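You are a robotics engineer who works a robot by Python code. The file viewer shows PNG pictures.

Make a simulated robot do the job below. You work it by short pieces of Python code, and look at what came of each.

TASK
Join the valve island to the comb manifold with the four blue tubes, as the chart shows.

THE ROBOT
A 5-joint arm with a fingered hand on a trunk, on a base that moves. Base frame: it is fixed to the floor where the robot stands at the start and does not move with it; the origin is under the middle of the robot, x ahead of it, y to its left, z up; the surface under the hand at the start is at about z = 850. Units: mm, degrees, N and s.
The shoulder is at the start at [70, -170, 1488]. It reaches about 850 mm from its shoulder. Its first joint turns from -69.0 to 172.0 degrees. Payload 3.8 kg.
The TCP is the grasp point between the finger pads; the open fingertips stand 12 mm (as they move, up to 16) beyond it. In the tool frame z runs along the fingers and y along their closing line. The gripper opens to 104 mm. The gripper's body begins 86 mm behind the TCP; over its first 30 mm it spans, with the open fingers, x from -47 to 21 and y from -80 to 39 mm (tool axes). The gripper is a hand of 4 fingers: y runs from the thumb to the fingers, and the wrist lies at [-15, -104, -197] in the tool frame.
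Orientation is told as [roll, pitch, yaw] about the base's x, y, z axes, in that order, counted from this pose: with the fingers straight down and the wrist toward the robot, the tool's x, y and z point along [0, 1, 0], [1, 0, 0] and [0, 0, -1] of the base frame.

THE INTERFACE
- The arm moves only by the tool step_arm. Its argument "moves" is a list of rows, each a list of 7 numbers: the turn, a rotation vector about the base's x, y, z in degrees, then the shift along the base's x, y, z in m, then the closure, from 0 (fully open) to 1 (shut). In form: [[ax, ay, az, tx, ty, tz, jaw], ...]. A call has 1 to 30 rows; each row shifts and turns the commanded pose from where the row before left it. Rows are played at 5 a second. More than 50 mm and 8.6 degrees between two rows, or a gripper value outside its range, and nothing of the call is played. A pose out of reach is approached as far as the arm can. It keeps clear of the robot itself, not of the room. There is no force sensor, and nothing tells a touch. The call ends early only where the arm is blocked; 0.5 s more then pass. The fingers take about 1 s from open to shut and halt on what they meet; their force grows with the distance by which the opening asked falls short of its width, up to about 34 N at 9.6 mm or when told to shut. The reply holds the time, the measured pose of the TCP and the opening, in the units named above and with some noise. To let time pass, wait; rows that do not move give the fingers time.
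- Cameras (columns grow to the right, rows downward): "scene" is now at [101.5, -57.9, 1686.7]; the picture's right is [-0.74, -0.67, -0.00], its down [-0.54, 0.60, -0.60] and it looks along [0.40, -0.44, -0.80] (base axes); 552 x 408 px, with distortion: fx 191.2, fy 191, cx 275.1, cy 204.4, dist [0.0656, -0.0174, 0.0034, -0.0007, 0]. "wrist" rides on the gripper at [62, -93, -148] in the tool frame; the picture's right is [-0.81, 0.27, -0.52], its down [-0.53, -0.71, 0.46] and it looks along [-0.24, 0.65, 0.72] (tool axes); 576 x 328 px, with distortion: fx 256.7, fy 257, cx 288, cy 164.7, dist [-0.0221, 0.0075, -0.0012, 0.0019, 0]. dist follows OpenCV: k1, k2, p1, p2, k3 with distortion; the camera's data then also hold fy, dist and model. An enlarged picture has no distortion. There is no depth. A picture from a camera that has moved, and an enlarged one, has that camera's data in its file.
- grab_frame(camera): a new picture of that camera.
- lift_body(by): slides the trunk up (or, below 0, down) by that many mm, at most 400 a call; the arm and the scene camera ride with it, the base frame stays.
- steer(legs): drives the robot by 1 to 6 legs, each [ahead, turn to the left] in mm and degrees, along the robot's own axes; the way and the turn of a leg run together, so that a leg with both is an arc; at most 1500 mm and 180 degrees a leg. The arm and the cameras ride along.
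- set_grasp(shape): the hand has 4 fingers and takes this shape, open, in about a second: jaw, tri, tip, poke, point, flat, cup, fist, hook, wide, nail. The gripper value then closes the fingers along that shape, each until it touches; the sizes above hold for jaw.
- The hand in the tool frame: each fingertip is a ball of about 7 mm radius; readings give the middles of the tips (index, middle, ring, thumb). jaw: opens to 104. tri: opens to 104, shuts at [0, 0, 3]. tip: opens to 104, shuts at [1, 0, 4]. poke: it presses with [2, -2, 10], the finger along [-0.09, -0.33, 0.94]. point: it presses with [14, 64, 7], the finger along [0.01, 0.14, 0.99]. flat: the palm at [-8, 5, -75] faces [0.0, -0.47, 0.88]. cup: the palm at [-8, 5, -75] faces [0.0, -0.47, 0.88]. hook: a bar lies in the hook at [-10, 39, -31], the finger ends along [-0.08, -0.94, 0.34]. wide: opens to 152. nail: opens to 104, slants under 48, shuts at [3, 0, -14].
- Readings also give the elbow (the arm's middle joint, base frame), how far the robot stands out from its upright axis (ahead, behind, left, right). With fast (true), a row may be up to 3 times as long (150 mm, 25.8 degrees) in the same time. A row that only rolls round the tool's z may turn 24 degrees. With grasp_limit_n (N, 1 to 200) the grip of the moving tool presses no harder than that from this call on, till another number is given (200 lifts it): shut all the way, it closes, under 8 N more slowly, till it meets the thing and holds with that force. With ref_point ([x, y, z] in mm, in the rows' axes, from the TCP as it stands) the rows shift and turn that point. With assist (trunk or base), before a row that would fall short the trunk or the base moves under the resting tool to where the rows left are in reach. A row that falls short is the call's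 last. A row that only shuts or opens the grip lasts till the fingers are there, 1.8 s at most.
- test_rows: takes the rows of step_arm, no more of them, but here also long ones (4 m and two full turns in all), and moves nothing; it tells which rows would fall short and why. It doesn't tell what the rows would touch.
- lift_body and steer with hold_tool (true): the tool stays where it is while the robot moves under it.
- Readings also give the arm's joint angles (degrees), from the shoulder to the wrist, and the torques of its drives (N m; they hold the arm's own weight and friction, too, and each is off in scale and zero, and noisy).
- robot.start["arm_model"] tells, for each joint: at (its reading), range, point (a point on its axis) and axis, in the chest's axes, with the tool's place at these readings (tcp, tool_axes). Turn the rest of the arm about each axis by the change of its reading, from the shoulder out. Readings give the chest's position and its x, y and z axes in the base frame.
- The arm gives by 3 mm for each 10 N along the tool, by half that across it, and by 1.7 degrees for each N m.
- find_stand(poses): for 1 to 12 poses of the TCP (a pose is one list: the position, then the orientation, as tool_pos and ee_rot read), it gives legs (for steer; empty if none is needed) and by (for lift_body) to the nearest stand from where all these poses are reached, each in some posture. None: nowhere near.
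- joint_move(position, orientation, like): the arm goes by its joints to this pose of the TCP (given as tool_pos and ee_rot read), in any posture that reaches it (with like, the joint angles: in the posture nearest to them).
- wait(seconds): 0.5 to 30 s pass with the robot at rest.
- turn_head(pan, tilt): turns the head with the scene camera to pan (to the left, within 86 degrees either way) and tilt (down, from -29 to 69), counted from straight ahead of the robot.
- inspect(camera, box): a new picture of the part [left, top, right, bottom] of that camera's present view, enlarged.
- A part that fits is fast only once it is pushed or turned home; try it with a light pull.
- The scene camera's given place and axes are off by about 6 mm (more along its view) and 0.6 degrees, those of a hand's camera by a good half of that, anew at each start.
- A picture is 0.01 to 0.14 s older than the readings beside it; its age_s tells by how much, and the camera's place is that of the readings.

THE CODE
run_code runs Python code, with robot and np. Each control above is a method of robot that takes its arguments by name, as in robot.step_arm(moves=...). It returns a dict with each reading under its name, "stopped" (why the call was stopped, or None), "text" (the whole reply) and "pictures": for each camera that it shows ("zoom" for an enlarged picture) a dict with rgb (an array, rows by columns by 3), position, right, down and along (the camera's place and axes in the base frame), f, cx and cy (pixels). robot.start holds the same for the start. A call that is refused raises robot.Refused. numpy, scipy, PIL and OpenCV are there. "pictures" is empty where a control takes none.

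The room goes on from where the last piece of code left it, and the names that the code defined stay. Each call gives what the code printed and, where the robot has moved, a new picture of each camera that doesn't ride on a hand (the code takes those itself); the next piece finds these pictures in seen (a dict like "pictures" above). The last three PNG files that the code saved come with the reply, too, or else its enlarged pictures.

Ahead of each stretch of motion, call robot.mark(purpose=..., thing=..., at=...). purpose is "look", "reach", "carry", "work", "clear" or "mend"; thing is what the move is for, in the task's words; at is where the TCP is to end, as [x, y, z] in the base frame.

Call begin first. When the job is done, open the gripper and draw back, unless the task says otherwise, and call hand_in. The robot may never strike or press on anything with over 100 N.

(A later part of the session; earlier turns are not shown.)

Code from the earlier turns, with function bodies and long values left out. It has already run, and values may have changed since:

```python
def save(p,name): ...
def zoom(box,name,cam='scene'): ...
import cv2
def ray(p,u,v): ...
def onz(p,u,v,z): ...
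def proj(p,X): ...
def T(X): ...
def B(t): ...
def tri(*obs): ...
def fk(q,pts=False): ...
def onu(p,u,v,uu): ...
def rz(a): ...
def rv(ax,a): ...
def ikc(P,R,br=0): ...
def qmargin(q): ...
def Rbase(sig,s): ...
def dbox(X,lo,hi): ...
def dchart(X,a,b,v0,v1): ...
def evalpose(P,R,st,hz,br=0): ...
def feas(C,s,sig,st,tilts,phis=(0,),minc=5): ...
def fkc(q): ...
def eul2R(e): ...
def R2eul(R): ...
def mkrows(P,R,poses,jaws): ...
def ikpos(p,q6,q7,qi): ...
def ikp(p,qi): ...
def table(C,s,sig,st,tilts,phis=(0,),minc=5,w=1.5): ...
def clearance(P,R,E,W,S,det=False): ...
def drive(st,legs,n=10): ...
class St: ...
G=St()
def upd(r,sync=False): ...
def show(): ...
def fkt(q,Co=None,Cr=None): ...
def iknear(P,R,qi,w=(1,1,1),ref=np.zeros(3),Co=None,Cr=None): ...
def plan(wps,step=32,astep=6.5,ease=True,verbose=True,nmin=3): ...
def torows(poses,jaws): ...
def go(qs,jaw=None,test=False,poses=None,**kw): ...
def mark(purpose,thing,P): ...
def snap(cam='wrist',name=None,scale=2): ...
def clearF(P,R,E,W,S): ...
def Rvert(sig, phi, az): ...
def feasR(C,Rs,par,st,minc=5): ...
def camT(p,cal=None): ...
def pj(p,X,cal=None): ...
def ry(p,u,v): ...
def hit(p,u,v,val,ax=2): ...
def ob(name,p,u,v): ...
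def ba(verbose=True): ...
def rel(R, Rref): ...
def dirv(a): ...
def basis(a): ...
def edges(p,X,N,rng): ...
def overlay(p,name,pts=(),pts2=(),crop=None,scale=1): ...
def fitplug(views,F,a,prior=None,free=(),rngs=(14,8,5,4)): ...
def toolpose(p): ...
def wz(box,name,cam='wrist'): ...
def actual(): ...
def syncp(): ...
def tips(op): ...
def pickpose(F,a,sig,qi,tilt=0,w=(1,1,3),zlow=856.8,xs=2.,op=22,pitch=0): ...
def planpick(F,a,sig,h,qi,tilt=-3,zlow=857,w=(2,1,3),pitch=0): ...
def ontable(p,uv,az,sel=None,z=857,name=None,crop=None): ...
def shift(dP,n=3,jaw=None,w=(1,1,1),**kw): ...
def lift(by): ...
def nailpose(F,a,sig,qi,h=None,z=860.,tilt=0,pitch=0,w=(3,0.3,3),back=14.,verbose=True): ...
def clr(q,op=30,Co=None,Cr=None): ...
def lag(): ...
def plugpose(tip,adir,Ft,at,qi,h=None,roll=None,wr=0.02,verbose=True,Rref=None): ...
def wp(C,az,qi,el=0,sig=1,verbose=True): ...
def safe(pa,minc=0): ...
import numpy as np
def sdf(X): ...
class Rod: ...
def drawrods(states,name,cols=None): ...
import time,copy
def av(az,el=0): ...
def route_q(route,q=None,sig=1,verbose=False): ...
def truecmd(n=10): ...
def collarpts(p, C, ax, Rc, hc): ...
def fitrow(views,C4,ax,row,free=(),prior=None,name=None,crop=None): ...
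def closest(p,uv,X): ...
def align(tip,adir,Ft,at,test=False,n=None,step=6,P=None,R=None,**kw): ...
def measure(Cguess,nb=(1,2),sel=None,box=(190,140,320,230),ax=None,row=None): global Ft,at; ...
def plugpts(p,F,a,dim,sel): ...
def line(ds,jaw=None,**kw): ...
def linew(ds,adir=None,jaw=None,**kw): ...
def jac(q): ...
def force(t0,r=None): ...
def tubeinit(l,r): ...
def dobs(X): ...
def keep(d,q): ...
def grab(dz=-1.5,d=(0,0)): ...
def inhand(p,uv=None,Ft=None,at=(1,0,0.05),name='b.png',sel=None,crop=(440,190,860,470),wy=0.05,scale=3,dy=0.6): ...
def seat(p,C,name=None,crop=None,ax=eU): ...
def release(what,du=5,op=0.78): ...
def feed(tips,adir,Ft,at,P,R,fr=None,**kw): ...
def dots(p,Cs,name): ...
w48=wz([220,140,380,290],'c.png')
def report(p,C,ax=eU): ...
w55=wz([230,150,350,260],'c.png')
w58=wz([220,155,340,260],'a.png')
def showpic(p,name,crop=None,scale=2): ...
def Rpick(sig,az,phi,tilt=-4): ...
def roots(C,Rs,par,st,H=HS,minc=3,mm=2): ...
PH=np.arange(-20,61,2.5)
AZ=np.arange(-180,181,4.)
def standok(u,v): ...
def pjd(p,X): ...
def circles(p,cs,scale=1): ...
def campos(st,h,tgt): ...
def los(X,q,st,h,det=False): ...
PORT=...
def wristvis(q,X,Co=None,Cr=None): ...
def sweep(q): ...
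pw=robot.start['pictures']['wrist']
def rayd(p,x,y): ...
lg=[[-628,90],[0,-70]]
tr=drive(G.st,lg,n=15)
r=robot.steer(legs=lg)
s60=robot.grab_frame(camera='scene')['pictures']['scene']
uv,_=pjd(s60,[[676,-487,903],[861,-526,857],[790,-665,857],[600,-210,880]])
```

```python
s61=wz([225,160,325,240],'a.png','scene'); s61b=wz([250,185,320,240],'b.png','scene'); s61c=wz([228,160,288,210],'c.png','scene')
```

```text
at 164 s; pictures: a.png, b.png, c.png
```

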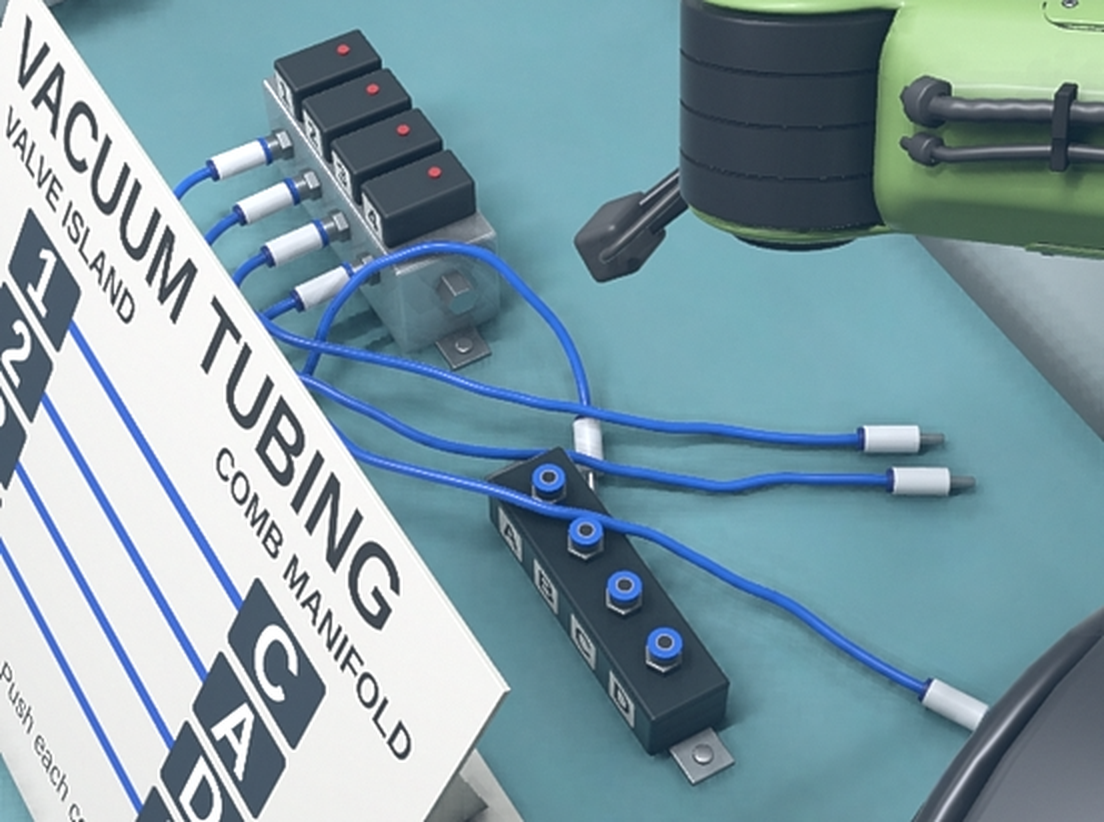

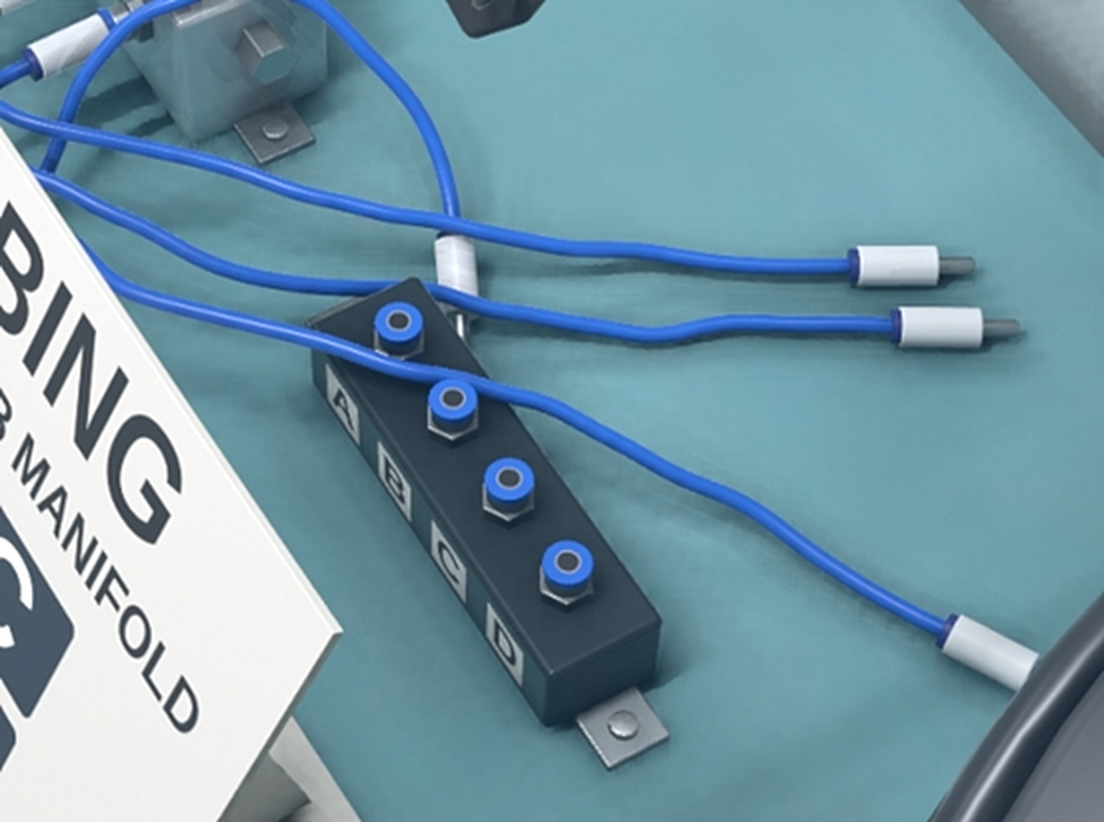

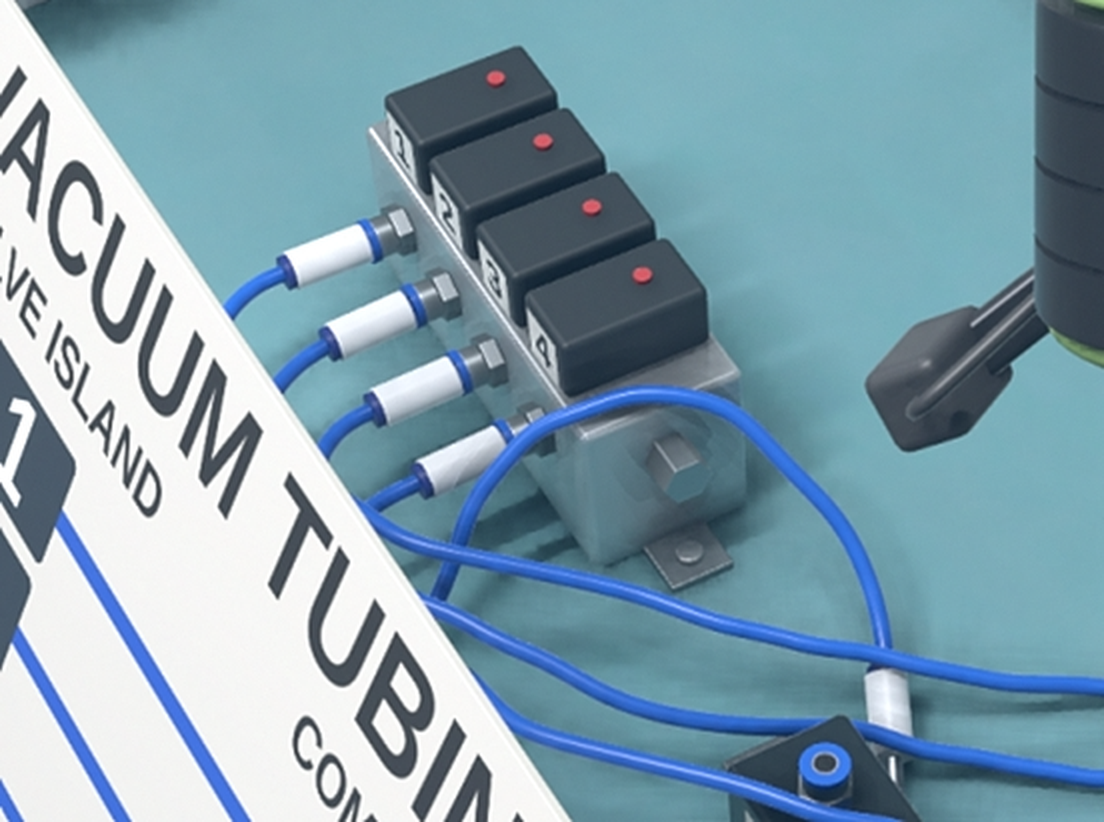

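```python
s62=wz([262,190,297,216],'a.png','scene'); w62=wz([0,0,120,160],'b.png')
for n,uv in zip('ABCD',[(398,322),(453,399),(509,477),(568,562)]): print(n,hit(s61b,*uv,903).round(1))
for n,uv in dict(BL=(414,278),FL=(305,322),BR=(661,620),FR=(550,677)).items(): print(n,hit(s61b,*uv,886).round(1))
print('foot',hit(s61b,548,724,850).round(1),hit(s61b,657,668,850).round(1))
for n,uvs in dict(t4=[(453,240),(457,300),(461,335)],L=[(857,266),(938,266),(974,266)],R=[(900,327),(982,327),(1019,328)],t3=[(952,635),(1030,672)]).items(): print(n,[hit(s61b,*uv,857).round(1).tolist() for uv in uvs])
```

```text
A [ 672.1 -484.1  903. ]
B [ 672.5 -520.2  903. ]
C [ 673.  -555.5  903. ]
D [ 673.  -592.1  903. ]
BL [ 692.1 -459.7  886. ]
FL [ 650.2 -457.7  886. ]
BR [ 693.6 -616.7  886. ]
FR [ 652.2 -616.8  886. ]
foot [ 654.1 -615.1  850. ] [ 696.1 -615.1  850. ]
t4 [[723.6, -433.0, 857.0], [711.3, -457.1, 857.0], [704.8, -471.1, 857.0]]
L [[844.5, -514.9, 857.0], [870.0, -529.3, 857.0], [881.3, -535.7, 857.0]]
R [[842.3, -544.8, 857.0], [867.6, -559.1, 857.0], [878.8, -565.9, 857.0]]
t3 [[784.7, -655.5, 857.0], [798.8, -679.3, 857.0]]
at 164 s; pictures: a.png, b.png
```

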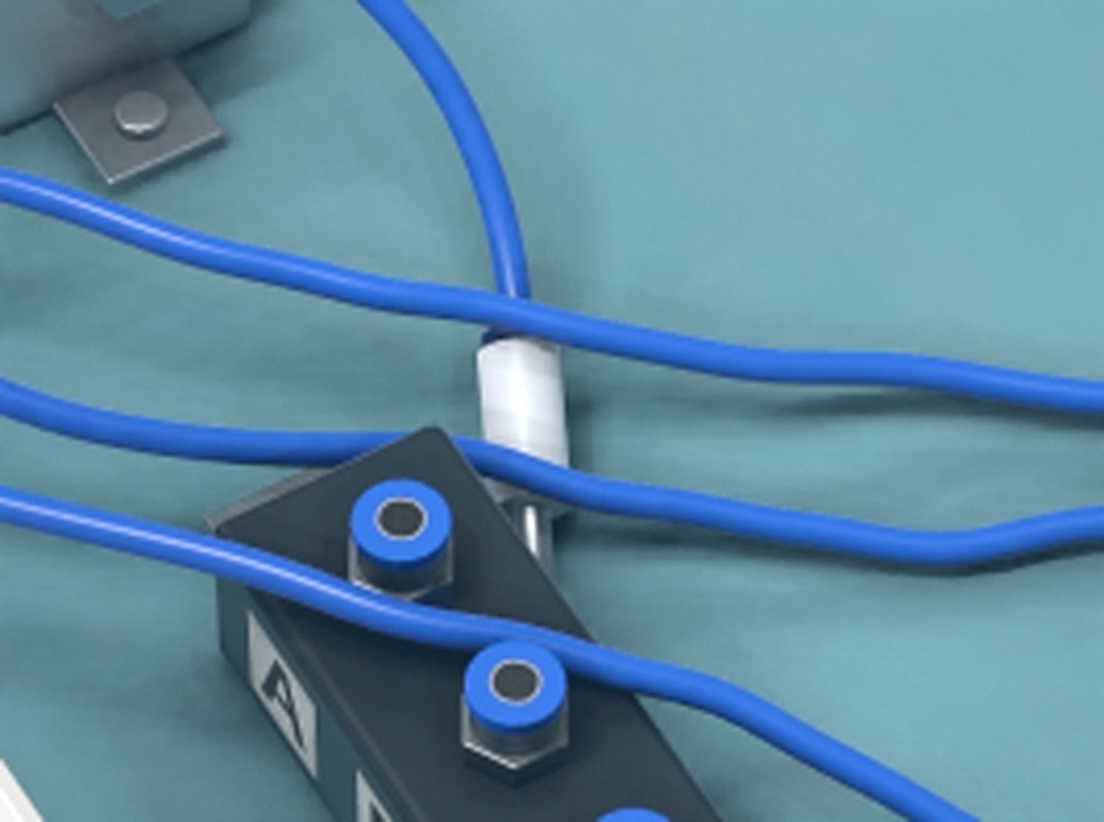

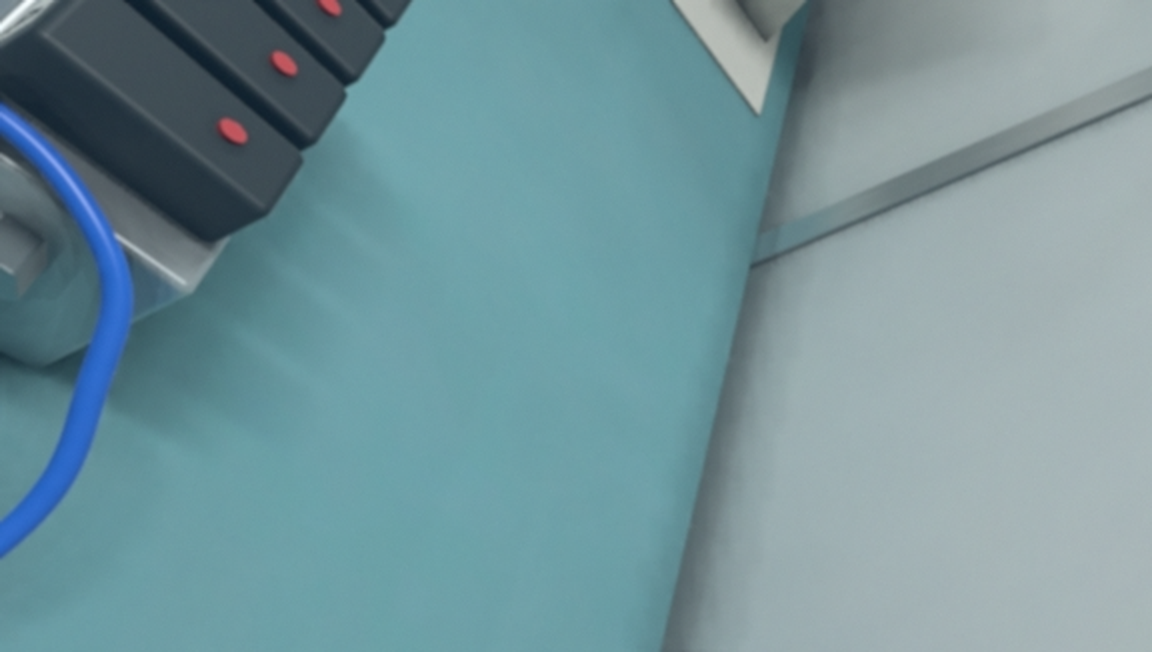

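```python
for k,v_ in zip('ABCD',[(672.1,-484.1),(672.5,-520.2),(672.8,-556),(673,-592.1)]): PORT[k]=np.array([*v_,903.])
ENDS=dict(L=((857.3,-522.1,857),-29.5),R=((855,-552,857),-30),t3=((791.7,-667.4,857),-59),t4=((717.5,-445,857),-116))
RP={(s,k):np.array([Rpick(s,e[1],p) for p in PH]) for s in (1,-1) for k,e in ENDS.items()}
HS3=np.arange(1488,1090,-20.)
def standok(u,v):
    dfoot=np.hypot(max(385-u,0),v+705); dben=np.hypot(max(330-u,0),max(-758-v,0)); return dfoot>=325 and dben>=200 and u<=626
RVa={(s,p):np.array([Rvert(s,p,z_) for z_ in AZ]) for s in (1,-1) for p in (-10,0,10,20,30)}
out=[]
for u in (170,230,290,350,410,470,530,590):
  for v in (-950,-1000,-1035,-1090):
    if not standok(u,v): continue
    for hd in range(60,200,10):
        st=(u,v,hd)
        for s in (1,-1):
            for dy in (0,-15*s):
                x=roots(ENDS['t4'][0],np.array([Rpick(s,-116+dy,p,tl) for p in PH for tl in (-6,)]),PH,st,HS3,minc=0)
                if len(x):
                    ins={p:roots(PORT['B']+[0,0,25],RVa[s,p],AZ,st,HS3) for p in (-10,0,10,20,30) if x[:,1].min()-6<p<x[:,1].max()+6}
                    if any(len(y) for y in ins.values()):
                        print(st,'sig',s,'dy',dy,'phi[%g,%g] h[%g,%g] c%d'%(x[:,1].min(),x[:,1].max(),x[:,0].min(),x[:,0].max(),x[:,2].max()),'|',' '.join('%d:az[%g,%g] h[%g,%g]'%(p,(y[:,1]%360).min(),(y[:,1]%360).max(),y[:,0].min(),y[:,0].max()) for p,y in ins.items() if len(y)))
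```

```text
,152] h[1248,1468] 20:az[100,164] h[1228,1488] 30:az[100,148] h[1308,1488]
(410, -1035, 130) sig -1 dy 15 phi[2.5,2.5] h[1448,1448] c3 | 0:az[188,192] h[1308,1328]
(410, -1035, 140) sig 1 dy 0 phi[-12.5,25] h[1168,1368] c21 | 20:az[116,152] h[1288,1448] 30:az[108,148] h[1328,1488]
(410, -1035, 140) sig 1 dy -15 phi[-15,30] h[1188,1428] c23 | 20:az[116,152] h[1288,1448] 30:az[108,148] h[1328,1488]
(410, -1090, 120) sig 1 dy 0 phi[-7.5,7.5] h[1108,1188] c13 | 10:az[84,144] h[1188,1488]
(410, -1090, 120) sig 1 dy -15 phi[-2.5,17.5] h[1108,1208] c22 | 10:az[84,144] h[1188,1488] 20:az[24,140] h[1188,1488]
(410, -1090, 130) sig 1 dy 0 phi[-10,15] h[1108,1268] c18 | 10:az[104,148] h[1208,1428] 20:az[92,148] h[1228,1488]
(410, -1090, 130) sig 1 dy -15 phi[-12.5,15] h[1188,1308] c20 | 10:az[104,148] h[1208,1428] 20:az[92,148] h[1228,1488]
(410, -1090, 130) sig -1 dy 15 phi[0,5] h[1368,1388] c3 | 0:az[192,196] h[1228,1268] 10:az[180,216] h[1148,1348]
(410, -1090, 140) sig 1 dy -15 phi[-15,17.5] h[1208,1368] c22 | 20:az[124,140] h[1308,1368]
(470, -1035, 110) sig 1 dy 0 phi[-10,7.5] h[1108,1168] c13 | 10:az[76,100] h[1328,1488]
(470, -1035, 110) sig 1 dy -15 phi[0,15] h[1108,1168] c20 | 10:az[76,100] h[1328,1488] 20:az[72,92] h[1348,1488]
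(470, -1035, 120) sig 1 dy 0 phi[12.5,27.5] h[1108,1188] c22 | 10:az[92,148] h[1228,1488] 20:az[88,176] h[1148,1488] 30:az[84,172] h[1208,1488]
(470, -1035, 120) sig 1 dy -15 phi[25,37.5] h[1108,1168] c20 | 20:az[88,176] h[1148,1488] 30:az[84,172] h[1208,1488]
(470, -1035, 130) sig 1 dy 0 phi[-12.5,37.5] h[1108,1328] c13 | 10:az[104,160] h[1248,1488] 20:az[104,152] h[1288,1488] 30:az[100,152] h[1308,1488]
(470, -1035, 130) sig 1 dy -15 phi[-15,35] h[1188,1368] c19 | 10:az[104,160] h[1248,1488] 20:az[104,152] h[1288,1488] 30:az[100,152] h[1308,1488]
(470, -1035, 130) sig -1 dy 15 phi[0,25] h[1368,1428] c13 | 0:az[176,196] h[1308,1408] 10:az[176,216] h[1248,1428] 20:az[172,224] h[1228,1468] 30:az[172,228] h[1248,1488]
(470, -1035, 140) sig 1 dy 0 phi[-12.5,32.5] h[1188,1388] c21 | 10:az[120,156] h[1288,1448] 20:az[112,164] h[1288,1488] 30:az[112,156] h[1328,1488]
(470, -1035, 140) sig 1 dy -15 phi[-15,47.5] h[1148,1448] c22 | 10:az[120,156] h[1288,1448] 20:az[112,164] h[1288,1488] 30:az[112,156] h[1328,1488]
(470, -1035, 150) sig 1 dy 0 phi[-12.5,25] h[1228,1428] c22 | 20:az[132,160] h[1308,1428] 30:az[120,156] h[1348,1488]
(470, -1035, 150) sig 1 dy -15 phi[-12.5,32.5] h[1248,1468] c22 | 20:az[132,160] h[1308,1428] 30:az[120,156] h[1348,1488]
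(470, -1090, 120) sig 1 dy 0 phi[-12.5,10] h[1108,1208] c15 | 10:az[84,148] h[1168,1488]
(470, -1090, 120) sig 1 dy -15 phi[-2.5,20] h[1108,1208] c23 | 10:az[84,148] h[1168,1488] 20:az[36,164] h[1108,1488]
(470, -1090, 130) sig 1 dy -15 phi[-15,12.5] h[1228,1308] c19 | 10:az[96,156] h[1208,1488]
(470, -1090, 130) sig -1 dy 0 phi[0,10] h[1308,1348] c5 | 0:az[180,196] h[1268,1348] 10:az[172,216] h[1188,1408]
(470, -1090, 130) sig -1 dy 15 phi[5,10] h[1328,1348] c6 | 0:az[180,196] h[1268,1348] 10:az[172,216] h[1188,1408]
(470, -1090, 140) sig 1 dy 0 phi[-10,17.5] h[1188,1328] c19 | 10:az[120,152] h[1268,1408] 20:az[112,160] h[1248,1468]
(470, -1090, 140) sig 1 dy -15 phi[-15,32.5] h[1148,1388] c22 | 10:az[120,152] h[1268,1408] 20:az[112,160] h[1248,1468] 30:az[16,160] h[1268,1488]
(470, -1090, 150) sig 1 dy -15 phi[-15,17.5] h[1268,1428] c22 | 20:az[148,152] h[1288,1308]
(530, -1035, 120) sig 1 dy 0 phi[5,27.5] h[1108,1208] c20 | 10:az[88,104] h[1388,1488] 20:az[84,180] h[1108,1488] 30:az[80,180] h[1168,1488]
(530, -1035, 120) sig 1 dy -15 phi[15,37.5] h[1108,1208] c4 | 10:az[88,104] h[1388,1488] 20:az[84,180] h[1108,1488] 30:az[80,180] h[1168,1488]
(530, -1035, 130) sig 1 dy 0 phi[-7.5,35] h[1148,1308] c18 | 10:az[104,160] h[1248,1488] 20:az[100,160] h[1268,1488] 30:az[96,152] h[1308,1488]
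(530, -1035, 130) sig 1 dy -15 phi[-10,42.5] h[1168,1328] c22 | 10:az[104,160] h[1248,1488] 20:az[100,160] h[1268,1488] 30:az[96,152] h[1308,1488]
(530, -1035, 130) sig -1 dy 0 phi[0,7.5] h[1408,1408] c4 | 0:az[172,196] h[1328,1448] 10:az[168,216] h[1248,1488]
(530, -1035, 140) sig 1 dy 0 phi[-12.5,47.5] h[1128,1388] c21 | 10:az[116,172] h[1248,1488] 20:az[116,168] h[1288,1488] 30:az[112,160] h[1328,1488]
(530, -1035, 140) sig 1 dy -15 phi[-12.5,45] h[1208,1428] c22 | 10:az[116,172] h[1248,1488] 20:az[116,168] h[1288,1488] 30:az[112,160] h[1328,1488]
(530, -1035, 150) sig 1 dy 0 phi[-12.5,47.5] h[1148,1448] c22 | 10:az[136,168] h[1288,1428] 20:az[124,164] h[1328,1488] 30:az[124,164] h[1348,1488]
(530, -1035, 150) sig 1 dy -15 phi[-10,45] h[1228,1488] c23 | 10:az[136,168] h[1288,1428] 20:az[124,164] h[1328,1488] 30:az[124,164] h[1348,1488]
(530, -1035, 160) sig 1 dy 0 phi[-7.5,27.5] h[1268,1448] c22 | 20:az[144,164] h[1328,1408] 30:az[136,160] h[1368,1468]
(530, -1035, 160) sig 1 dy -15 phi[2.5,17.5] h[1368,1448] c22 | 20:az[144,164] h[1328,1408]
(530, -1090, 120) sig 1 dy 0 phi[-12.5,10] h[1108,1188] c15 | 10:az[84,100] h[1368,1488]
(530, -1090, 120) sig 1 dy -15 phi[-2.5,20] h[1108,1188] c20 | 10:az[84,100] h[1368,1488] 20:az[44,92] h[1168,1488]
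(530, -1090, 130) sig 1 dy 0 phi[12.5,25] h[1108,1188] c22 | 10:az[100,160] h[1208,1488] 20:az[40,152] h[1188,1488] 30:az[92,184] h[1168,1488]
(530, -1090, 140) sig 1 dy 0 phi[-10,20] h[1208,1328] c21 | 10:az[112,164] h[1228,1468] 20:az[108,168] h[1248,1488]
(530, -1090, 140) sig 1 dy -15 phi[-12.5,42.5] h[1148,1368] c22 | 10:az[112,164] h[1228,1468] 20:az[108,168] h[1248,1488] 30:az[108,180] h[1228,1488]
(530, -1090, 150) sig 1 dy 0 phi[-12.5,32.5] h[1148,1388] c22 | 10:az[144,148] h[1328,1348] 20:az[124,168] h[1268,1448] 30:az[16,176] h[1268,1488]
(530, -1090, 150) sig 1 dy -15 phi[-15,32.5] h[1228,1448] c22 | 10:az[144,148] h[1328,1348] 20:az[124,168] h[1268,1448] 30:az[16,176] h[1268,1488]
(590, -1035, 130) sig 1 dy 0 phi[32.5,42.5] h[1108,1168] c10 | 30:az[92,180] h[1228,1488]
(590, -1035, 140) sig 1 dy 0 phi[2.5,17.5] h[1288,1328] c15 | 10:az[116,176] h[1248,1488] 20:az[116,176] h[1268,1488]
(590, -1035, 140) sig 1 dy -15 phi[-15,45] h[1228,1408] c11 | 10:az[116,176] h[1248,1488] 20:az[116,176] h[1268,1488] 30:az[112,160] h[1328,1488]
(590, -1035, 140) sig -1 dy 15 phi[-2.5,-2.5] h[1448,1448] c0 | 0:az[188,196] h[1388,1428]
(590, -1035, 150) sig 1 dy 0 phi[-12.5,47.5] h[1188,1448] c22 | 10:az[124,180] h[1268,1488] 20:az[128,168] h[1328,1488] 30:az[124,168] h[1348,1488]
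(590, -1035, 150) sig 1 dy -15 phi[-10,47.5] h[1248,1488] c22 | 10:az[124,180] h[1268,1488] 20:az[128,168] h[1328,1488] 30:az[124,168] h[1348,1488]
(590, -1035, 160) sig 1 dy 0 phi[-12.5,42.5] h[1228,1488] c22 | 10:az[144,172] h[1308,1428] 20:az[136,168] h[1348,1468] 30:az[136,168] h[1368,1488]
(590, -1035, 160) sig 1 dy -15 phi[-2.5,42.5] h[1288,1488] c23 | 10:az[144,172] h[1308,1428] 20:az[136,168] h[1348,1468] 30:az[136,168] h[1368,1488]
(590, -1035, 180) sig 1 dy -15 phi[5,25] h[1308,1408] c23 | 30:az[12,12] h[1408,1408]
(590, -1090, 130) sig 1 dy 0 phi[12.5,27.5] h[1108,1188] c18 | 10:az[96,104] h[1428,1488] 20:az[96,100] h[1448,1488] 30:az[48,192] h[1108,1488]
(590, -1090, 140) sig 1 dy 0 phi[-12.5,7.5] h[1268,1328] c13 | 10:az[112,172] h[1208,1488]
(590, -1090, 140) sig 1 dy -15 phi[-15,45] h[1148,1348] c19 | 10:az[112,172] h[1208,1488] 20:az[108,184] h[1188,1488] 30:az[40,168] h[1228,1488]
(590, -1090, 140) sig -1 dy 15 phi[7.5,17.5] h[1348,1388] c9 | 10:az[180,216] h[1268,1448] 20:az[176,224] h[1248,1488]
(590, -1090, 150) sig 1 dy 0 phi[-10,37.5] h[1168,1388] c22 | 10:az[124,172] h[1248,1468] 20:az[120,180] h[1248,1488] 30:az[28,176] h[1268,1488]
(590, -1090, 150) sig 1 dy -15 phi[-15,45] h[1188,1448] c22 | 10:az[124,172] h[1248,1468] 20:az[120,180] h[1248,1488] 30:az[28,176] h[1268,1488]
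(590, -1090, 160) sig 1 dy 0 phi[-10,22.5] h[1268,1428] c22 | 20:az[140,172] h[1288,1428]
(590, -1090, 160) sig 1 dy -15 phi[-12.5,30] h[1288,1488] c22 | 20:az[140,172] h[1288,1428] 30:az[20,168] h[1328,1488]
(590, -1090, 180) sig 1 dy -15 phi[-2.5,20] h[1248,1388] c23 | 20:az[12,16] h[1388,1408]
at 164 s; pictures: none, as the robot has not moved
```

```python
def tp(p,uv,x):
    P,R=p['state']['P'],p['state']['R']; o,d=ry(p,*uv); o,d=R.T@(o-P),R.T@d; X=o+d*(x-o[0])/d[0]; return X,np.linalg.norm(X-o)
print('closed (w55)',w55['tips'][[0,3]].tolist(),w55['f'])
for n,uv,x,rp in [('thumb tip',(590,395),1,72),('thumb DIP cap',(510,570),10,0),('thumb DIP',(570,590),1,100),('idx tip',(608,245),3.3,58),('idx DIP',(655,155),3.5,60),('idx mid',(718,65),4,70)]:
    X,D=tp(w55,uv,x); print(n,X.round(1),'r',round(rp/2/w55['f']*D,1))
print('open (w48)',w48['tips'][[0,3]].tolist())
for n,uv,x,rp in [('thumb DIP cap',(447,503),11,0),('thumb DIP',(495,520),2,82),('thumb MCP',(682,535),0,100),('thumb base',(770,380),-3,160),('idx tip',(585,175),2.2,48),('idx DIP',(620,105),2.5,48),('idx mid',(662,50),3,54)]:
    X,D=tp(w48,uv,x); print(n,X.round(1),'r',round(rp/2/w48['f']*D,1))
w63=wz([255,90,400,215],'a.png')
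# heights of tubes: rays of the head camera against the traces in w58
def heights(pa_,uva,pb,uvb):
    uvb=np.array(uvb,float); sb=np.linspace(0,len(uvb)-1,200); B=np.stack([np.interp(sb,np.arange(len(uvb)),uvb[:,i]) for i in (0,1)],1); out=[]
    for uv in uva:
        zs=np.arange(850,960,0.5); X=np.array([hit(pa_,*uv,z_) for z_ in zs]); d=np.linalg.norm(pj(pb,X)[:,None]-B[None],axis=2).min(1); k=d.argmin(); out.append((X[k].round(0).tolist(),round(d[k],1)))
    return out
print(heights(s61b,[(850,266),(740,264),(640,251),(560,246)],w58,[(417,110),(443,188),(470,260),(490,335),(510,372),(548,425),(590,480)]))
print(heights(s61b,[(890,326),(740,324),(650,334),(560,320)],w58,[(470,100),(495,175),(515,250),(535,305),(580,382),(620,440)]))
```

```text
closed (w55) [[3.3, 9.4, -13.6], [-0.5, -13.3, -16.5]] 758.3
thumb tip [  1.   -9.6 -16. ] r 7.9
thumb DIP cap [ 10.  -38.5 -31.2] r 0.0
thumb DIP [  1.  -34.5 -25.1] r 9.8
idx tip [  3.3  11.1 -13. ] r 6.9
idx DIP [  3.5  22.2 -18.4] r 7.2
idx mid [  4.   30.1 -29. ] r 8.3
open (w48) [[2.2, 19.2, -13.3], [1.8, -19.2, -15.5]]
thumb DIP cap [ 11.  -43.4 -26.9] r 0.0
thumb DIP [  2.  -40.3 -21.6] r 11.0
thumb MCP [  0.  -48.3 -59.6] r 10.4
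thumb base [ -3.  -31.3 -65.4] r 17.4
idx tip [  2.2  20.7 -15.6] r 8.0
idx DIP [  2.5  33.1 -21.2] r 8.1
idx mid [  3.   38.8 -31.7] r 9.0
[([842.0, -514.0, 858.0], np.float64(0.9)), ([808.0, -494.0, 858.0], np.float64(1.0)), ([777.0, -474.0, 862.0], np.float64(0.7)), ([751.0, -462.0, 869.0], np.float64(0.9))]
[([839.0, -543.0, 857.0], np.float64(0.6)), ([794.0, -515.0, 856.0], np.float64(0.9)), ([763.0, -504.0, 857.0], np.float64(1.0)), ([735.0, -488.0, 866.0], np.float64(1.1))]
at 164 s; pictures: a.png
```

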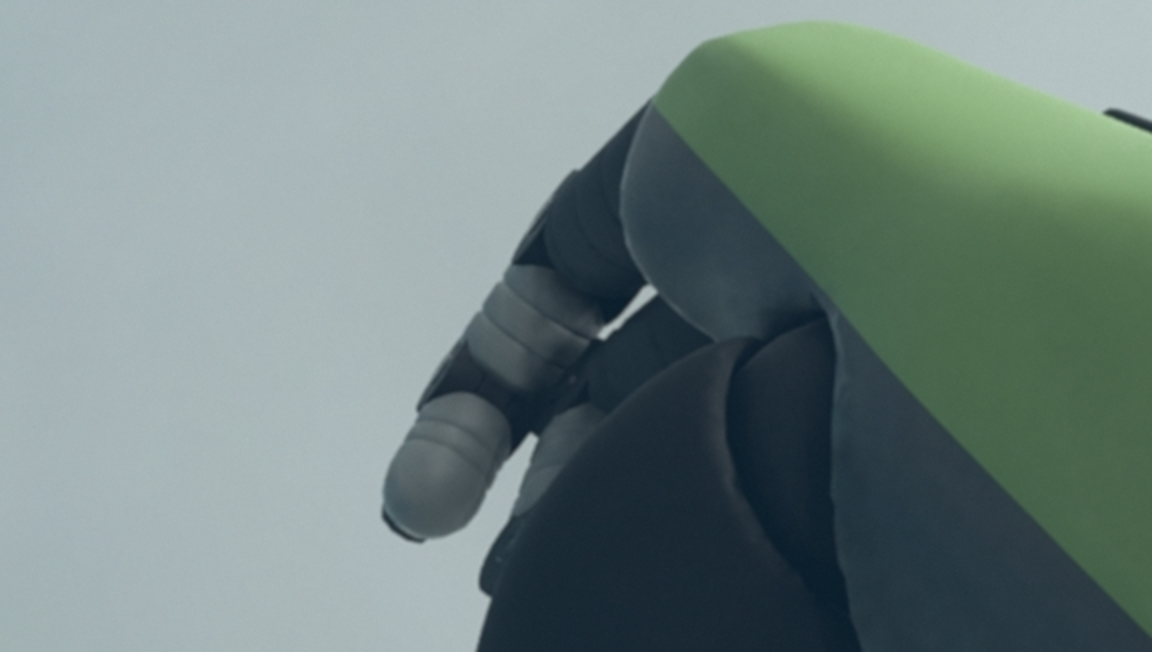

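```python
HV=np.array([[2,-12.5,-15.5],[1.5,-23,-20],[1,-34.5,-25],[0,-41,-42],[0,-46,-60],[-3,-31,-65],[3.3,10.5,-13],[3.5,22,-18.4],[4,30,-29],[4,35,-42],[-8,-3,-57],[-25,-5,-64],[-10,22,-42],[-27,20,-48],[-25,-55,-125],[0,-55,-125],[-25,-20,-90],[0,-20,-90],[-25,12,-70],[0,15,-68],[65,-101,-157],[35,-90,-150],[-15,-71,-153],[-15,-104,-197]],float)
HVR=np.array([7.8,8.5,10,10,11,17,7,7.2,8.3,9,8,8,9,9,26,26,24,24,22,24,18,10,34,40.])
AZ3=np.arange(170,240,2.); PHI=np.arange(-5,41,5); RVt={p:np.array([Rvert(-1,p,z_) for z_ in AZ3]) for p in PHI}
HS2=np.arange(1488,1150,-16.)
t0=time.time(); R3_={}
for u in range(330,600,40):
  for v in (-1035,-1065,-1095,-1135):
    for hd in range(100,151,5):
        st=(u,v,hd)
        pk={k:roots(ENDS[k][0],RP[-1,k],PH,st,HS2,mm=4) for k in ('L','R','t3')}
        if not all(len(x) for x in pk.values()): continue
        ins={}
        for k,pn in (('L','C'),('R','A'),('t3','D')):
          for p in PHI:
            if np.abs(pk[k][:,1]-p).min()>2.6: ins[k,p]=[]; continue
            x=roots(PORT[pn]+[0,0,22],RVt[p],AZ3,st,HS2,mm=4); x=x[(x[:,1]>=(172 if pn=='D' else 198))&(x[:,1]<=216)]
            ins[k,p]=np.array([np.r_[r_,los(PORT[pn]+[0,0,2],r_[3:],st,r_[0])] for r_ in x]).reshape(-1,9)
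        R3_[st]=(pk,ins)
print(time.time()-t0,len(R3_))
rows=[]
for st,(pk,ins) in R3_.items():
    sc=[];info=[]
    for k in pk:
        best=(-99,)
        for r_ in pk[k]:
            if r_[1]<-7 or r_[1]>37: continue
            p=PHI[np.abs(PHI-r_[1]).argmin()]
            for i_ in ins[k,p]:
                s_=min(i_[8],8)-abs(i_[0]-r_[0])/60-max(0,15-i_[2])/3-max(0,15-r_[2])/3
                if s_>best[0]: best=(round(s_,1),r_[0],r_[1],i_[0],i_[1],round(i_[8]),round(i_[2]))
        sc.append(best[0]); info.append(tuple(float(b) for b in best))
    rows.append((min(sc),st,info))
rows.sort(key=lambda r:-r[0])
for r_ in rows[:20]: print(r_[1],r_[2])
```

```text
20.98818564414978 248
(490, -1095, 120) [(0.7, 1344.0, 27.5, 1184.0, 216.0, 5.0, 9.0), (1.7, 1296.0, 35.0, 1152.0, 208.0, 7.0, 20.0), (1.5, 1360.0, 17.5, 1360.0, 180.0, 2.0, 19.0)]
(450, -1035, 115) [(1.6, 1328.0, 30.0, 1248.0, 212.0, 3.0, 15.0), (3.0, 1360.0, 22.5, 1200.0, 198.0, 6.0, 18.0), (0.6, 1344.0, 20.0, 1344.0, 184.0, 1.0, 22.0)]
(450, -1095, 120) [(1.1, 1360.0, 30.0, 1232.0, 210.0, 3.0, 17.0), (2.1, 1360.0, 30.0, 1168.0, 202.0, 5.0, 26.0), (0.5, 1376.0, 27.5, 1376.0, 180.0, 0.0, 27.0)]
(490, -1135, 125) [(1.4, 1360.0, 30.0, 1232.0, 208.0, 4.0, 18.0), (2.5, 1376.0, 27.5, 1152.0, 200.0, 6.0, 22.0), (0.5, 1408.0, 17.5, 1408.0, 174.0, 0.0, 20.0)]
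(530, -1135, 130) [(0.6, 1376.0, 30.0, 1248.0, 214.0, 3.0, 15.0), (1.9, 1376.0, 30.0, 1184.0, 208.0, 5.0, 26.0), (-0.0, 1408.0, 25.0, 1392.0, 186.0, 0.0, 25.0)]
(450, -1065, 115) [(2.4, 1328.0, 30.0, 1248.0, 204.0, 4.0, 15.0), (-0.1, 1296.0, 35.0, 1168.0, 204.0, 5.0, 30.0), (1.3, 1344.0, 22.5, 1312.0, 188.0, 2.0, 19.0)]
(450, -1135, 125) [(0.4, 1376.0, 30.0, 1216.0, 210.0, 3.0, 17.0), (1.5, 1392.0, 30.0, 1184.0, 198.0, 5.0, 27.0), (-0.2, 1392.0, 35.0, 1376.0, 184.0, 0.0, 31.0)]
(490, -1095, 125) [(0.3, 1376.0, 27.5, 1296.0, 200.0, 2.0, 20.0), (1.8, 1376.0, 30.0, 1200.0, 206.0, 5.0, 26.0), (-0.2, 1392.0, 25.0, 1392.0, 184.0, 0.0, 26.0)]
(450, -1065, 120) [(0.4, 1360.0, 30.0, 1296.0, 200.0, 1.0, 23.0), (2.0, 1360.0, 30.0, 1232.0, 198.0, 4.0, 27.0), (-0.3, 1376.0, 27.5, 1376.0, 184.0, 0.0, 26.0)]
(410, -1035, 115) [(0.2, 1360.0, 30.0, 1296.0, 198.0, 1.0, 23.0), (0.7, 1376.0, 25.0, 1200.0, 200.0, 4.0, 22.0), (-0.4, 1360.0, 30.0, 1360.0, 186.0, 0.0, 28.0)]
(410, -1135, 125) [(-0.3, 1392.0, 30.0, 1200.0, 210.0, 3.0, 17.0), (0.2, 1408.0, 30.0, 1152.0, 198.0, 4.0, 27.0), (-0.9, 1424.0, 35.0, 1424.0, 174.0, -1.0, 32.0)]
(490, -1065, 125) [(-0.4, 1376.0, 30.0, 1296.0, 210.0, 1.0, 17.0), (1.2, 1376.0, 30.0, 1280.0, 198.0, 3.0, 25.0), (-0.9, 1392.0, 22.5, 1392.0, 186.0, -1.0, 22.0)]
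(490, -1135, 130) [(-0.4, 1392.0, 30.0, 1312.0, 198.0, 1.0, 23.0), (0.8, 1408.0, 27.5, 1168.0, 206.0, 5.0, 21.0), (-1.0, 1424.0, 32.5, 1408.0, 184.0, -1.0, 29.0)]
(450, -1035, 120) [(-0.3, 1360.0, 30.0, 1328.0, 198.0, 0.0, 23.0), (1.4, 1360.0, 30.0, 1232.0, 206.0, 4.0, 26.0), (-1.1, 1376.0, 10.0, 1376.0, 182.0, -1.0, 15.0)]
(450, -1095, 125) [(-0.7, 1392.0, 30.0, 1312.0, 198.0, 1.0, 23.0), (0.8, 1392.0, 30.0, 1200.0, 206.0, 4.0, 26.0), (-1.1, 1408.0, 32.5, 1408.0, 182.0, -1.0, 29.0)]
(410, -1065, 120) [(-0.6, 1376.0, 30.0, 1296.0, 200.0, 1.0, 23.0), (0.8, 1392.0, 27.5, 1216.0, 198.0, 4.0, 23.0), (-1.2, 1392.0, 35.0, 1392.0, 184.0, -1.0, 31.0)]
(370, -1035, 115) [(-0.8, 1376.0, 30.0, 1280.0, 200.0, 1.0, 23.0), (-0.9, 1376.0, 30.0, 1216.0, 198.0, 2.0, 27.0), (-1.3, 1392.0, 32.5, 1392.0, 178.0, -1.0, 30.0)]
(530, -1135, 135) [(-1.0, 1408.0, 30.0, 1344.0, 200.0, 0.0, 23.0), (0.1, 1424.0, 27.5, 1168.0, 214.0, 4.0, 21.0), (-1.5, 1440.0, 35.0, 1424.0, 190.0, -1.0, 29.0)]
(450, -1135, 130) [(-1.2, 1408.0, 30.0, 1312.0, 198.0, 0.0, 23.0), (0.0, 1424.0, 27.5, 1152.0, 206.0, 5.0, 21.0), (-1.7, 1456.0, 32.5, 1456.0, 174.0, -2.0, 30.0)]
(490, -1095, 130) [(-1.4, 1408.0, 30.0, 1344.0, 198.0, 0.0, 23.0), (0.2, 1408.0, 27.5, 1168.0, 216.0, 4.0, 21.0), (-1.7, 1424.0, 35.0, 1424.0, 188.0, -2.0, 30.0)]
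at 164 s; pictures: none, as the robot has not moved
```

```python
NM=['t_tip','t_mid','t_dip','t_prox','t_mcp','t_base','i_tip','i_dip','i_mid','i_pip','m','r','mp','rp','b1','b2','b3','b4','b5','b6','cam','camarm','wr1','wrist']+['fore%d'%i for i in range(8)]+['up%d'%i for i in range(8)]
for st in [(450,-1035,115),(490,-1095,120),(450,-1095,120),(410,-1035,110),(371,-1090,108)]:
    for pn in 'DCA':
        x=roots(PORT[pn]+[0,0,22],RVt[25],AZ3,st,HS2[::2],mm=4)
        for r_ in x:
            if r_[1]>218: continue
            ang,ch=los(PORT[pn]+[0,0,2],r_[3:],st,r_[0],True); k=np.argsort(ang)[:2]
            print(st,pn,r_.round(0),[(NM[i],ang[i]) for i in k],round(ch))
```

```text
(450, -1035, 115) D [1392.  176.   28.  -39.   49.   78.   38.  113.] [('t_tip', np.float64(-1.0)), ('up0', np.float64(0.0))] 13
(450, -1035, 115) D [1360.  184.   25.  -41.   56.   81.   42.  116.] [('up0', np.float64(1.0)), ('up1', np.float64(4.0))] 13
(450, -1035, 115) D [1328.  192.   13.  -44.   64.   82.   47.  118.] [('up0', np.float64(1.0)), ('up1', np.float64(4.0))] 12
(450, -1035, 115) D [1296.  202.    9.  -44.   71.   82.   55.  119.] [('up0', np.float64(1.0)), ('up1', np.float64(4.0))] 12
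(450, -1035, 115) D [1264.  210.   11.  -48.   80.   82.   61.  120.] [('up0', np.float64(2.0)), ('up1', np.float64(4.0))] 11
(450, -1035, 115) C [1392.  170.   28.  -35.   48.   78.   32.  115.] [('t_tip', np.float64(-6.0)), ('up0', np.float64(1.0))] 13
(450, -1035, 115) C [1360.  178.   27.  -37.   55.   80.   37.  118.] [('t_tip', np.float64(-0.0)), ('up0', np.float64(1.0))] 12
(450, -1035, 115) C [1328.  186.   19.  -39.   62.   81.   42.  121.] [('up0', np.float64(2.0)), ('t_tip', np.float64(5.0))] 11
(450, -1035, 115) C [1296.  194.   12.  -41.   70.   81.   48.  123.] [('up0', np.float64(2.0)), ('up1', np.float64(5.0))] 10
(450, -1035, 115) C [1264.  202.   11.  -43.   77.   81.   55.  124.] [('up0', np.float64(3.0)), ('up1', np.float64(5.0))] 9
(450, -1035, 115) C [1232.  212.   13.  -39.   80.   78.   64.  126.] [('up0', np.float64(3.0)), ('up1', np.float64(6.0))] 9
(450, -1035, 115) A [1328.  172.   27.  -30.   58.   80.   28.  125.] [('t_tip', np.float64(2.0)), ('up0', np.float64(3.0))] 10
(450, -1035, 115) A [1296.  178.   23.  -33.   65.   82.   33.  129.] [('t_tip', np.float64(-2.0)), ('up0', np.float64(4.0))] 9
(450, -1035, 115) A [1264.  186.   18.  -33.   72.   80.   41.  132.] [('up0', np.float64(4.0)), ('t_tip', np.float64(6.0))] 8
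(450, -1035, 115) A [1232.  194.   18.  -32.   76.   78.   49.  134.] [('up0', np.float64(5.0)), ('up1', np.float64(8.0))] 7
(490, -1095, 120) D [1392.  174.   26.  -34.   48.   78.   32.  116.] [('t_tip', np.float64(-6.0)), ('up0', np.float64(1.0))] 16
(490, -1095, 120) D [1360.  182.   10.  -36.   55.   79.   36.  119.] [('t_tip', np.float64(-1.0)), ('up0', np.float64(2.0))] 15
(490, -1095, 120) C [1360.  176.   19.  -32.   54.   78.   31.  121.] [('t_tip', np.float64(-3.0)), ('up0', np.float64(2.0))] 14
(490, -1095, 120) C [1328.  182.    5.  -35.   61.   80.   35.  124.] [('t_tip', np.float64(-3.0)), ('up0', np.float64(3.0))] 13
(490, -1095, 120) C [1200.  214.    5.  -32.   81.   74.   65.  133.] [('up0', np.float64(5.0)), ('up1', np.float64(7.0))] 12
(490, -1095, 120) A [1296.  174.   13.  -27.   63.   79.   26.  131.] [('t_tip', np.float64(1.0)), ('t_mid', np.float64(4.0))] 11
(490, -1095, 120) A [1264.  180.    5.  -29.   69.   80.   31.  135.] [('t_tip', np.float64(-3.0)), ('up0', np.float64(5.0))] 10
(490, -1095, 120) A [1232.  188.    4.  -28.   74.   77.   40.  137.] [('up0', np.float64(5.0)), ('up1', np.float64(8.0))] 9
(490, -1095, 120) A [1200.  194.    5.  -29.   80.   75.   47.  140.] [('up0', np.float64(6.0)), ('up1', np.float64(8.0))] 8
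(450, -1095, 120) D [1392.  176.   28.  -34.   51.   69.   41.  117.] [('t_tip', np.float64(-3.0)), ('up0', np.float64(0.0))] 13
(450, -1095, 120) D [1360.  182.   27.  -37.   57.   72.   44.  120.] [('t_tip', np.float64(1.0)), ('up0', np.float64(1.0))] 13
(450, -1095, 120) D [1328.  190.   25.  -39.   63.   73.   50.  122.] [('up0', np.float64(1.0)), ('up1', np.float64(4.0))] 13
(450, -1095, 120) D [1296.  198.   21.  -41.   70.   73.   56.  124.] [('up0', np.float64(1.0)), ('up1', np.float64(4.0))] 13
(450, -1095, 120) D [1264.  206.   17.  -43.   76.   72.   63.  124.] [('up0', np.float64(2.0)), ('up1', np.float64(4.0))] 13
(450, -1095, 120) D [1232.  214.   12.  -44.   82.   71.   70.  125.] [('up0', np.float64(2.0)), ('up1', np.float64(4.0))] 13
(450, -1095, 120) C [1392.  170.   28.  -29.   50.   68.   35.  120.] [('t_tip', np.float64(-8.0)), ('up0', np.float64(1.0))] 12
(450, -1095, 120) C [1360.  176.   27.  -33.   56.   71.   38.  123.] [('t_tip', np.float64(-4.0)), ('up0', np.float64(1.0))] 11
(450, -1095, 120) C [1328.  184.   26.  -34.   62.   71.   45.  125.] [('up0', np.float64(2.0)), ('t_tip', np.float64(3.0))] 11
(450, -1095, 120) C [1296.  192.   24.  -35.   68.   71.   52.  127.] [('up0', np.float64(2.0)), ('up1', np.float64(5.0))] 10
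(450, -1095, 120) C [1264.  198.   21.  -38.   74.   71.   57.  129.] [('up0', np.float64(3.0)), ('up1', np.float64(5.0))] 10
(450, -1095, 120) C [1232.  206.   17.  -37.   79.   69.   65.  130.] [('up0', np.float64(3.0)), ('up1', np.float64(5.0))] 10
(450, -1095, 120) C [1200.  212.   13.  -41.   86.   68.   71.  130.] [('i_tip', np.float64(-2.0)), ('up0', np.float64(4.0))] 10
(450, -1095, 120) A [1296.  176.   27.  -27.   64.   71.   36.  132.] [('up0', np.float64(4.0)), ('up1', np.float64(6.0))] 9
(450, -1095, 120) A [1264.  182.   26.  -29.   70.   71.   42.  135.] [('up0', np.float64(4.0)), ('up1', np.float64(6.0))] 8
(450, -1095, 120) A [1232.  188.   25.  -30.   75.   70.   48.  137.] [('up0', np.float64(5.0)), ('up1', np.float64(7.0))] 7
(450, -1095, 120) A [1200.  194.   23.  -30.   80.   68.   55.  139.] [('up0', np.float64(5.0)), ('up1', np.float64(7.0))] 6
(410, -1035, 110) D [1360.  174.   28.  -40.   56.   81.   37.  117.] [('t_tip', np.float64(-0.0)), ('up0', np.float64(1.0))] 10
(410, -1035, 110) D [1328.  184.   26.  -41.   63.   81.   45.  120.] [('up0', np.float64(1.0)), ('up1', np.float64(5.0))] 10
(410, -1035, 110) D [1296.  192.   24.  -43.   70.   81.   51.  121.] [('up0', np.float64(2.0)), ('up1', np.float64(5.0))] 9
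(410, -1035, 110) D [1264.  200.   20.  -46.   78.   81.   57.  122.] [('up0', np.float64(2.0)), ('up1', np.float64(5.0))] 9
(410, -1035, 110) C [1328.  176.   27.  -37.   61.   82.   37.  123.] [('t_tip', np.float64(-1.0)), ('up0', np.float64(2.0))] 9
(410, -1035, 110) C [1296.  184.   26.  -39.   69.   82.   43.  125.] [('up0', np.float64(3.0)), ('t_tip', np.float64(5.0))] 8
(410, -1035, 110) C [1264.  192.   24.  -41.   76.   81.   50.  127.] [('up0', np.float64(3.0)), ('up1', np.float64(6.0))] 7
(410, -1035, 110) C [1232.  200.   20.  -42.   82.   80.   58.  128.] [('up0', np.float64(4.0)), ('up1', np.float64(6.0))] 6
(410, -1035, 110) C [1200.  208.   16.  -43.   88.   78.   66.  128.] [('i_tip', np.float64(-1.0)), ('up0', np.float64(5.0))] 6
(410, -1035, 110) A [1264.  176.   27.  -30.   70.   82.   34.  133.] [('up0', np.float64(5.0)), ('up1', np.float64(8.0))] 6
(410, -1035, 110) A [1232.  182.   26.  -33.   76.   82.   40.  136.] [('t_tip', np.float64(4.0)), ('up0', np.float64(6.0))] 5
(410, -1035, 110) A [1200.  190.   24.  -29.   80.   78.   49.  138.] [('up0', np.float64(6.0)), ('up1', np.float64(9.0))] 4
(371, -1090, 108) D [1296.  176.   28.  -35.   67.   78.   41.  128.] [('t_tip', np.float64(2.0)), ('up0', np.float64(3.0))] 8
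(371, -1090, 108) D [1264.  184.   26.  -36.   73.   77.   49.  130.] [('up0', np.float64(4.0)), ('up1', np.float64(6.0))] 9
(371, -1090, 108) D [1232.  192.   24.  -34.   78.   74.   57.  132.] [('up0', np.float64(4.0)), ('up1', np.float64(6.0))] 9
(371, -1090, 108) D [1200.  198.   21.  -36.   84.   74.   63.  133.] [('up0', np.float64(5.0)), ('up1', np.float64(7.0))] 10
(371, -1090, 108) C [1264.  176.   27.  -31.   70.   78.   40.  133.] [('up0', np.float64(4.0)), ('up1', np.float64(7.0))] 5
(371, -1090, 108) C [1232.  182.   27.  -33.   77.   77.   46.  135.] [('up0', np.float64(5.0)), ('t_tip', np.float64(7.0))] 5
(371, -1090, 108) C [1200.  188.   25.  -35.   83.   76.   53.  137.] [('up0', np.float64(6.0)), ('up1', np.float64(8.0))] 6
at 164 s; pictures: none, as the robot has not moved
```

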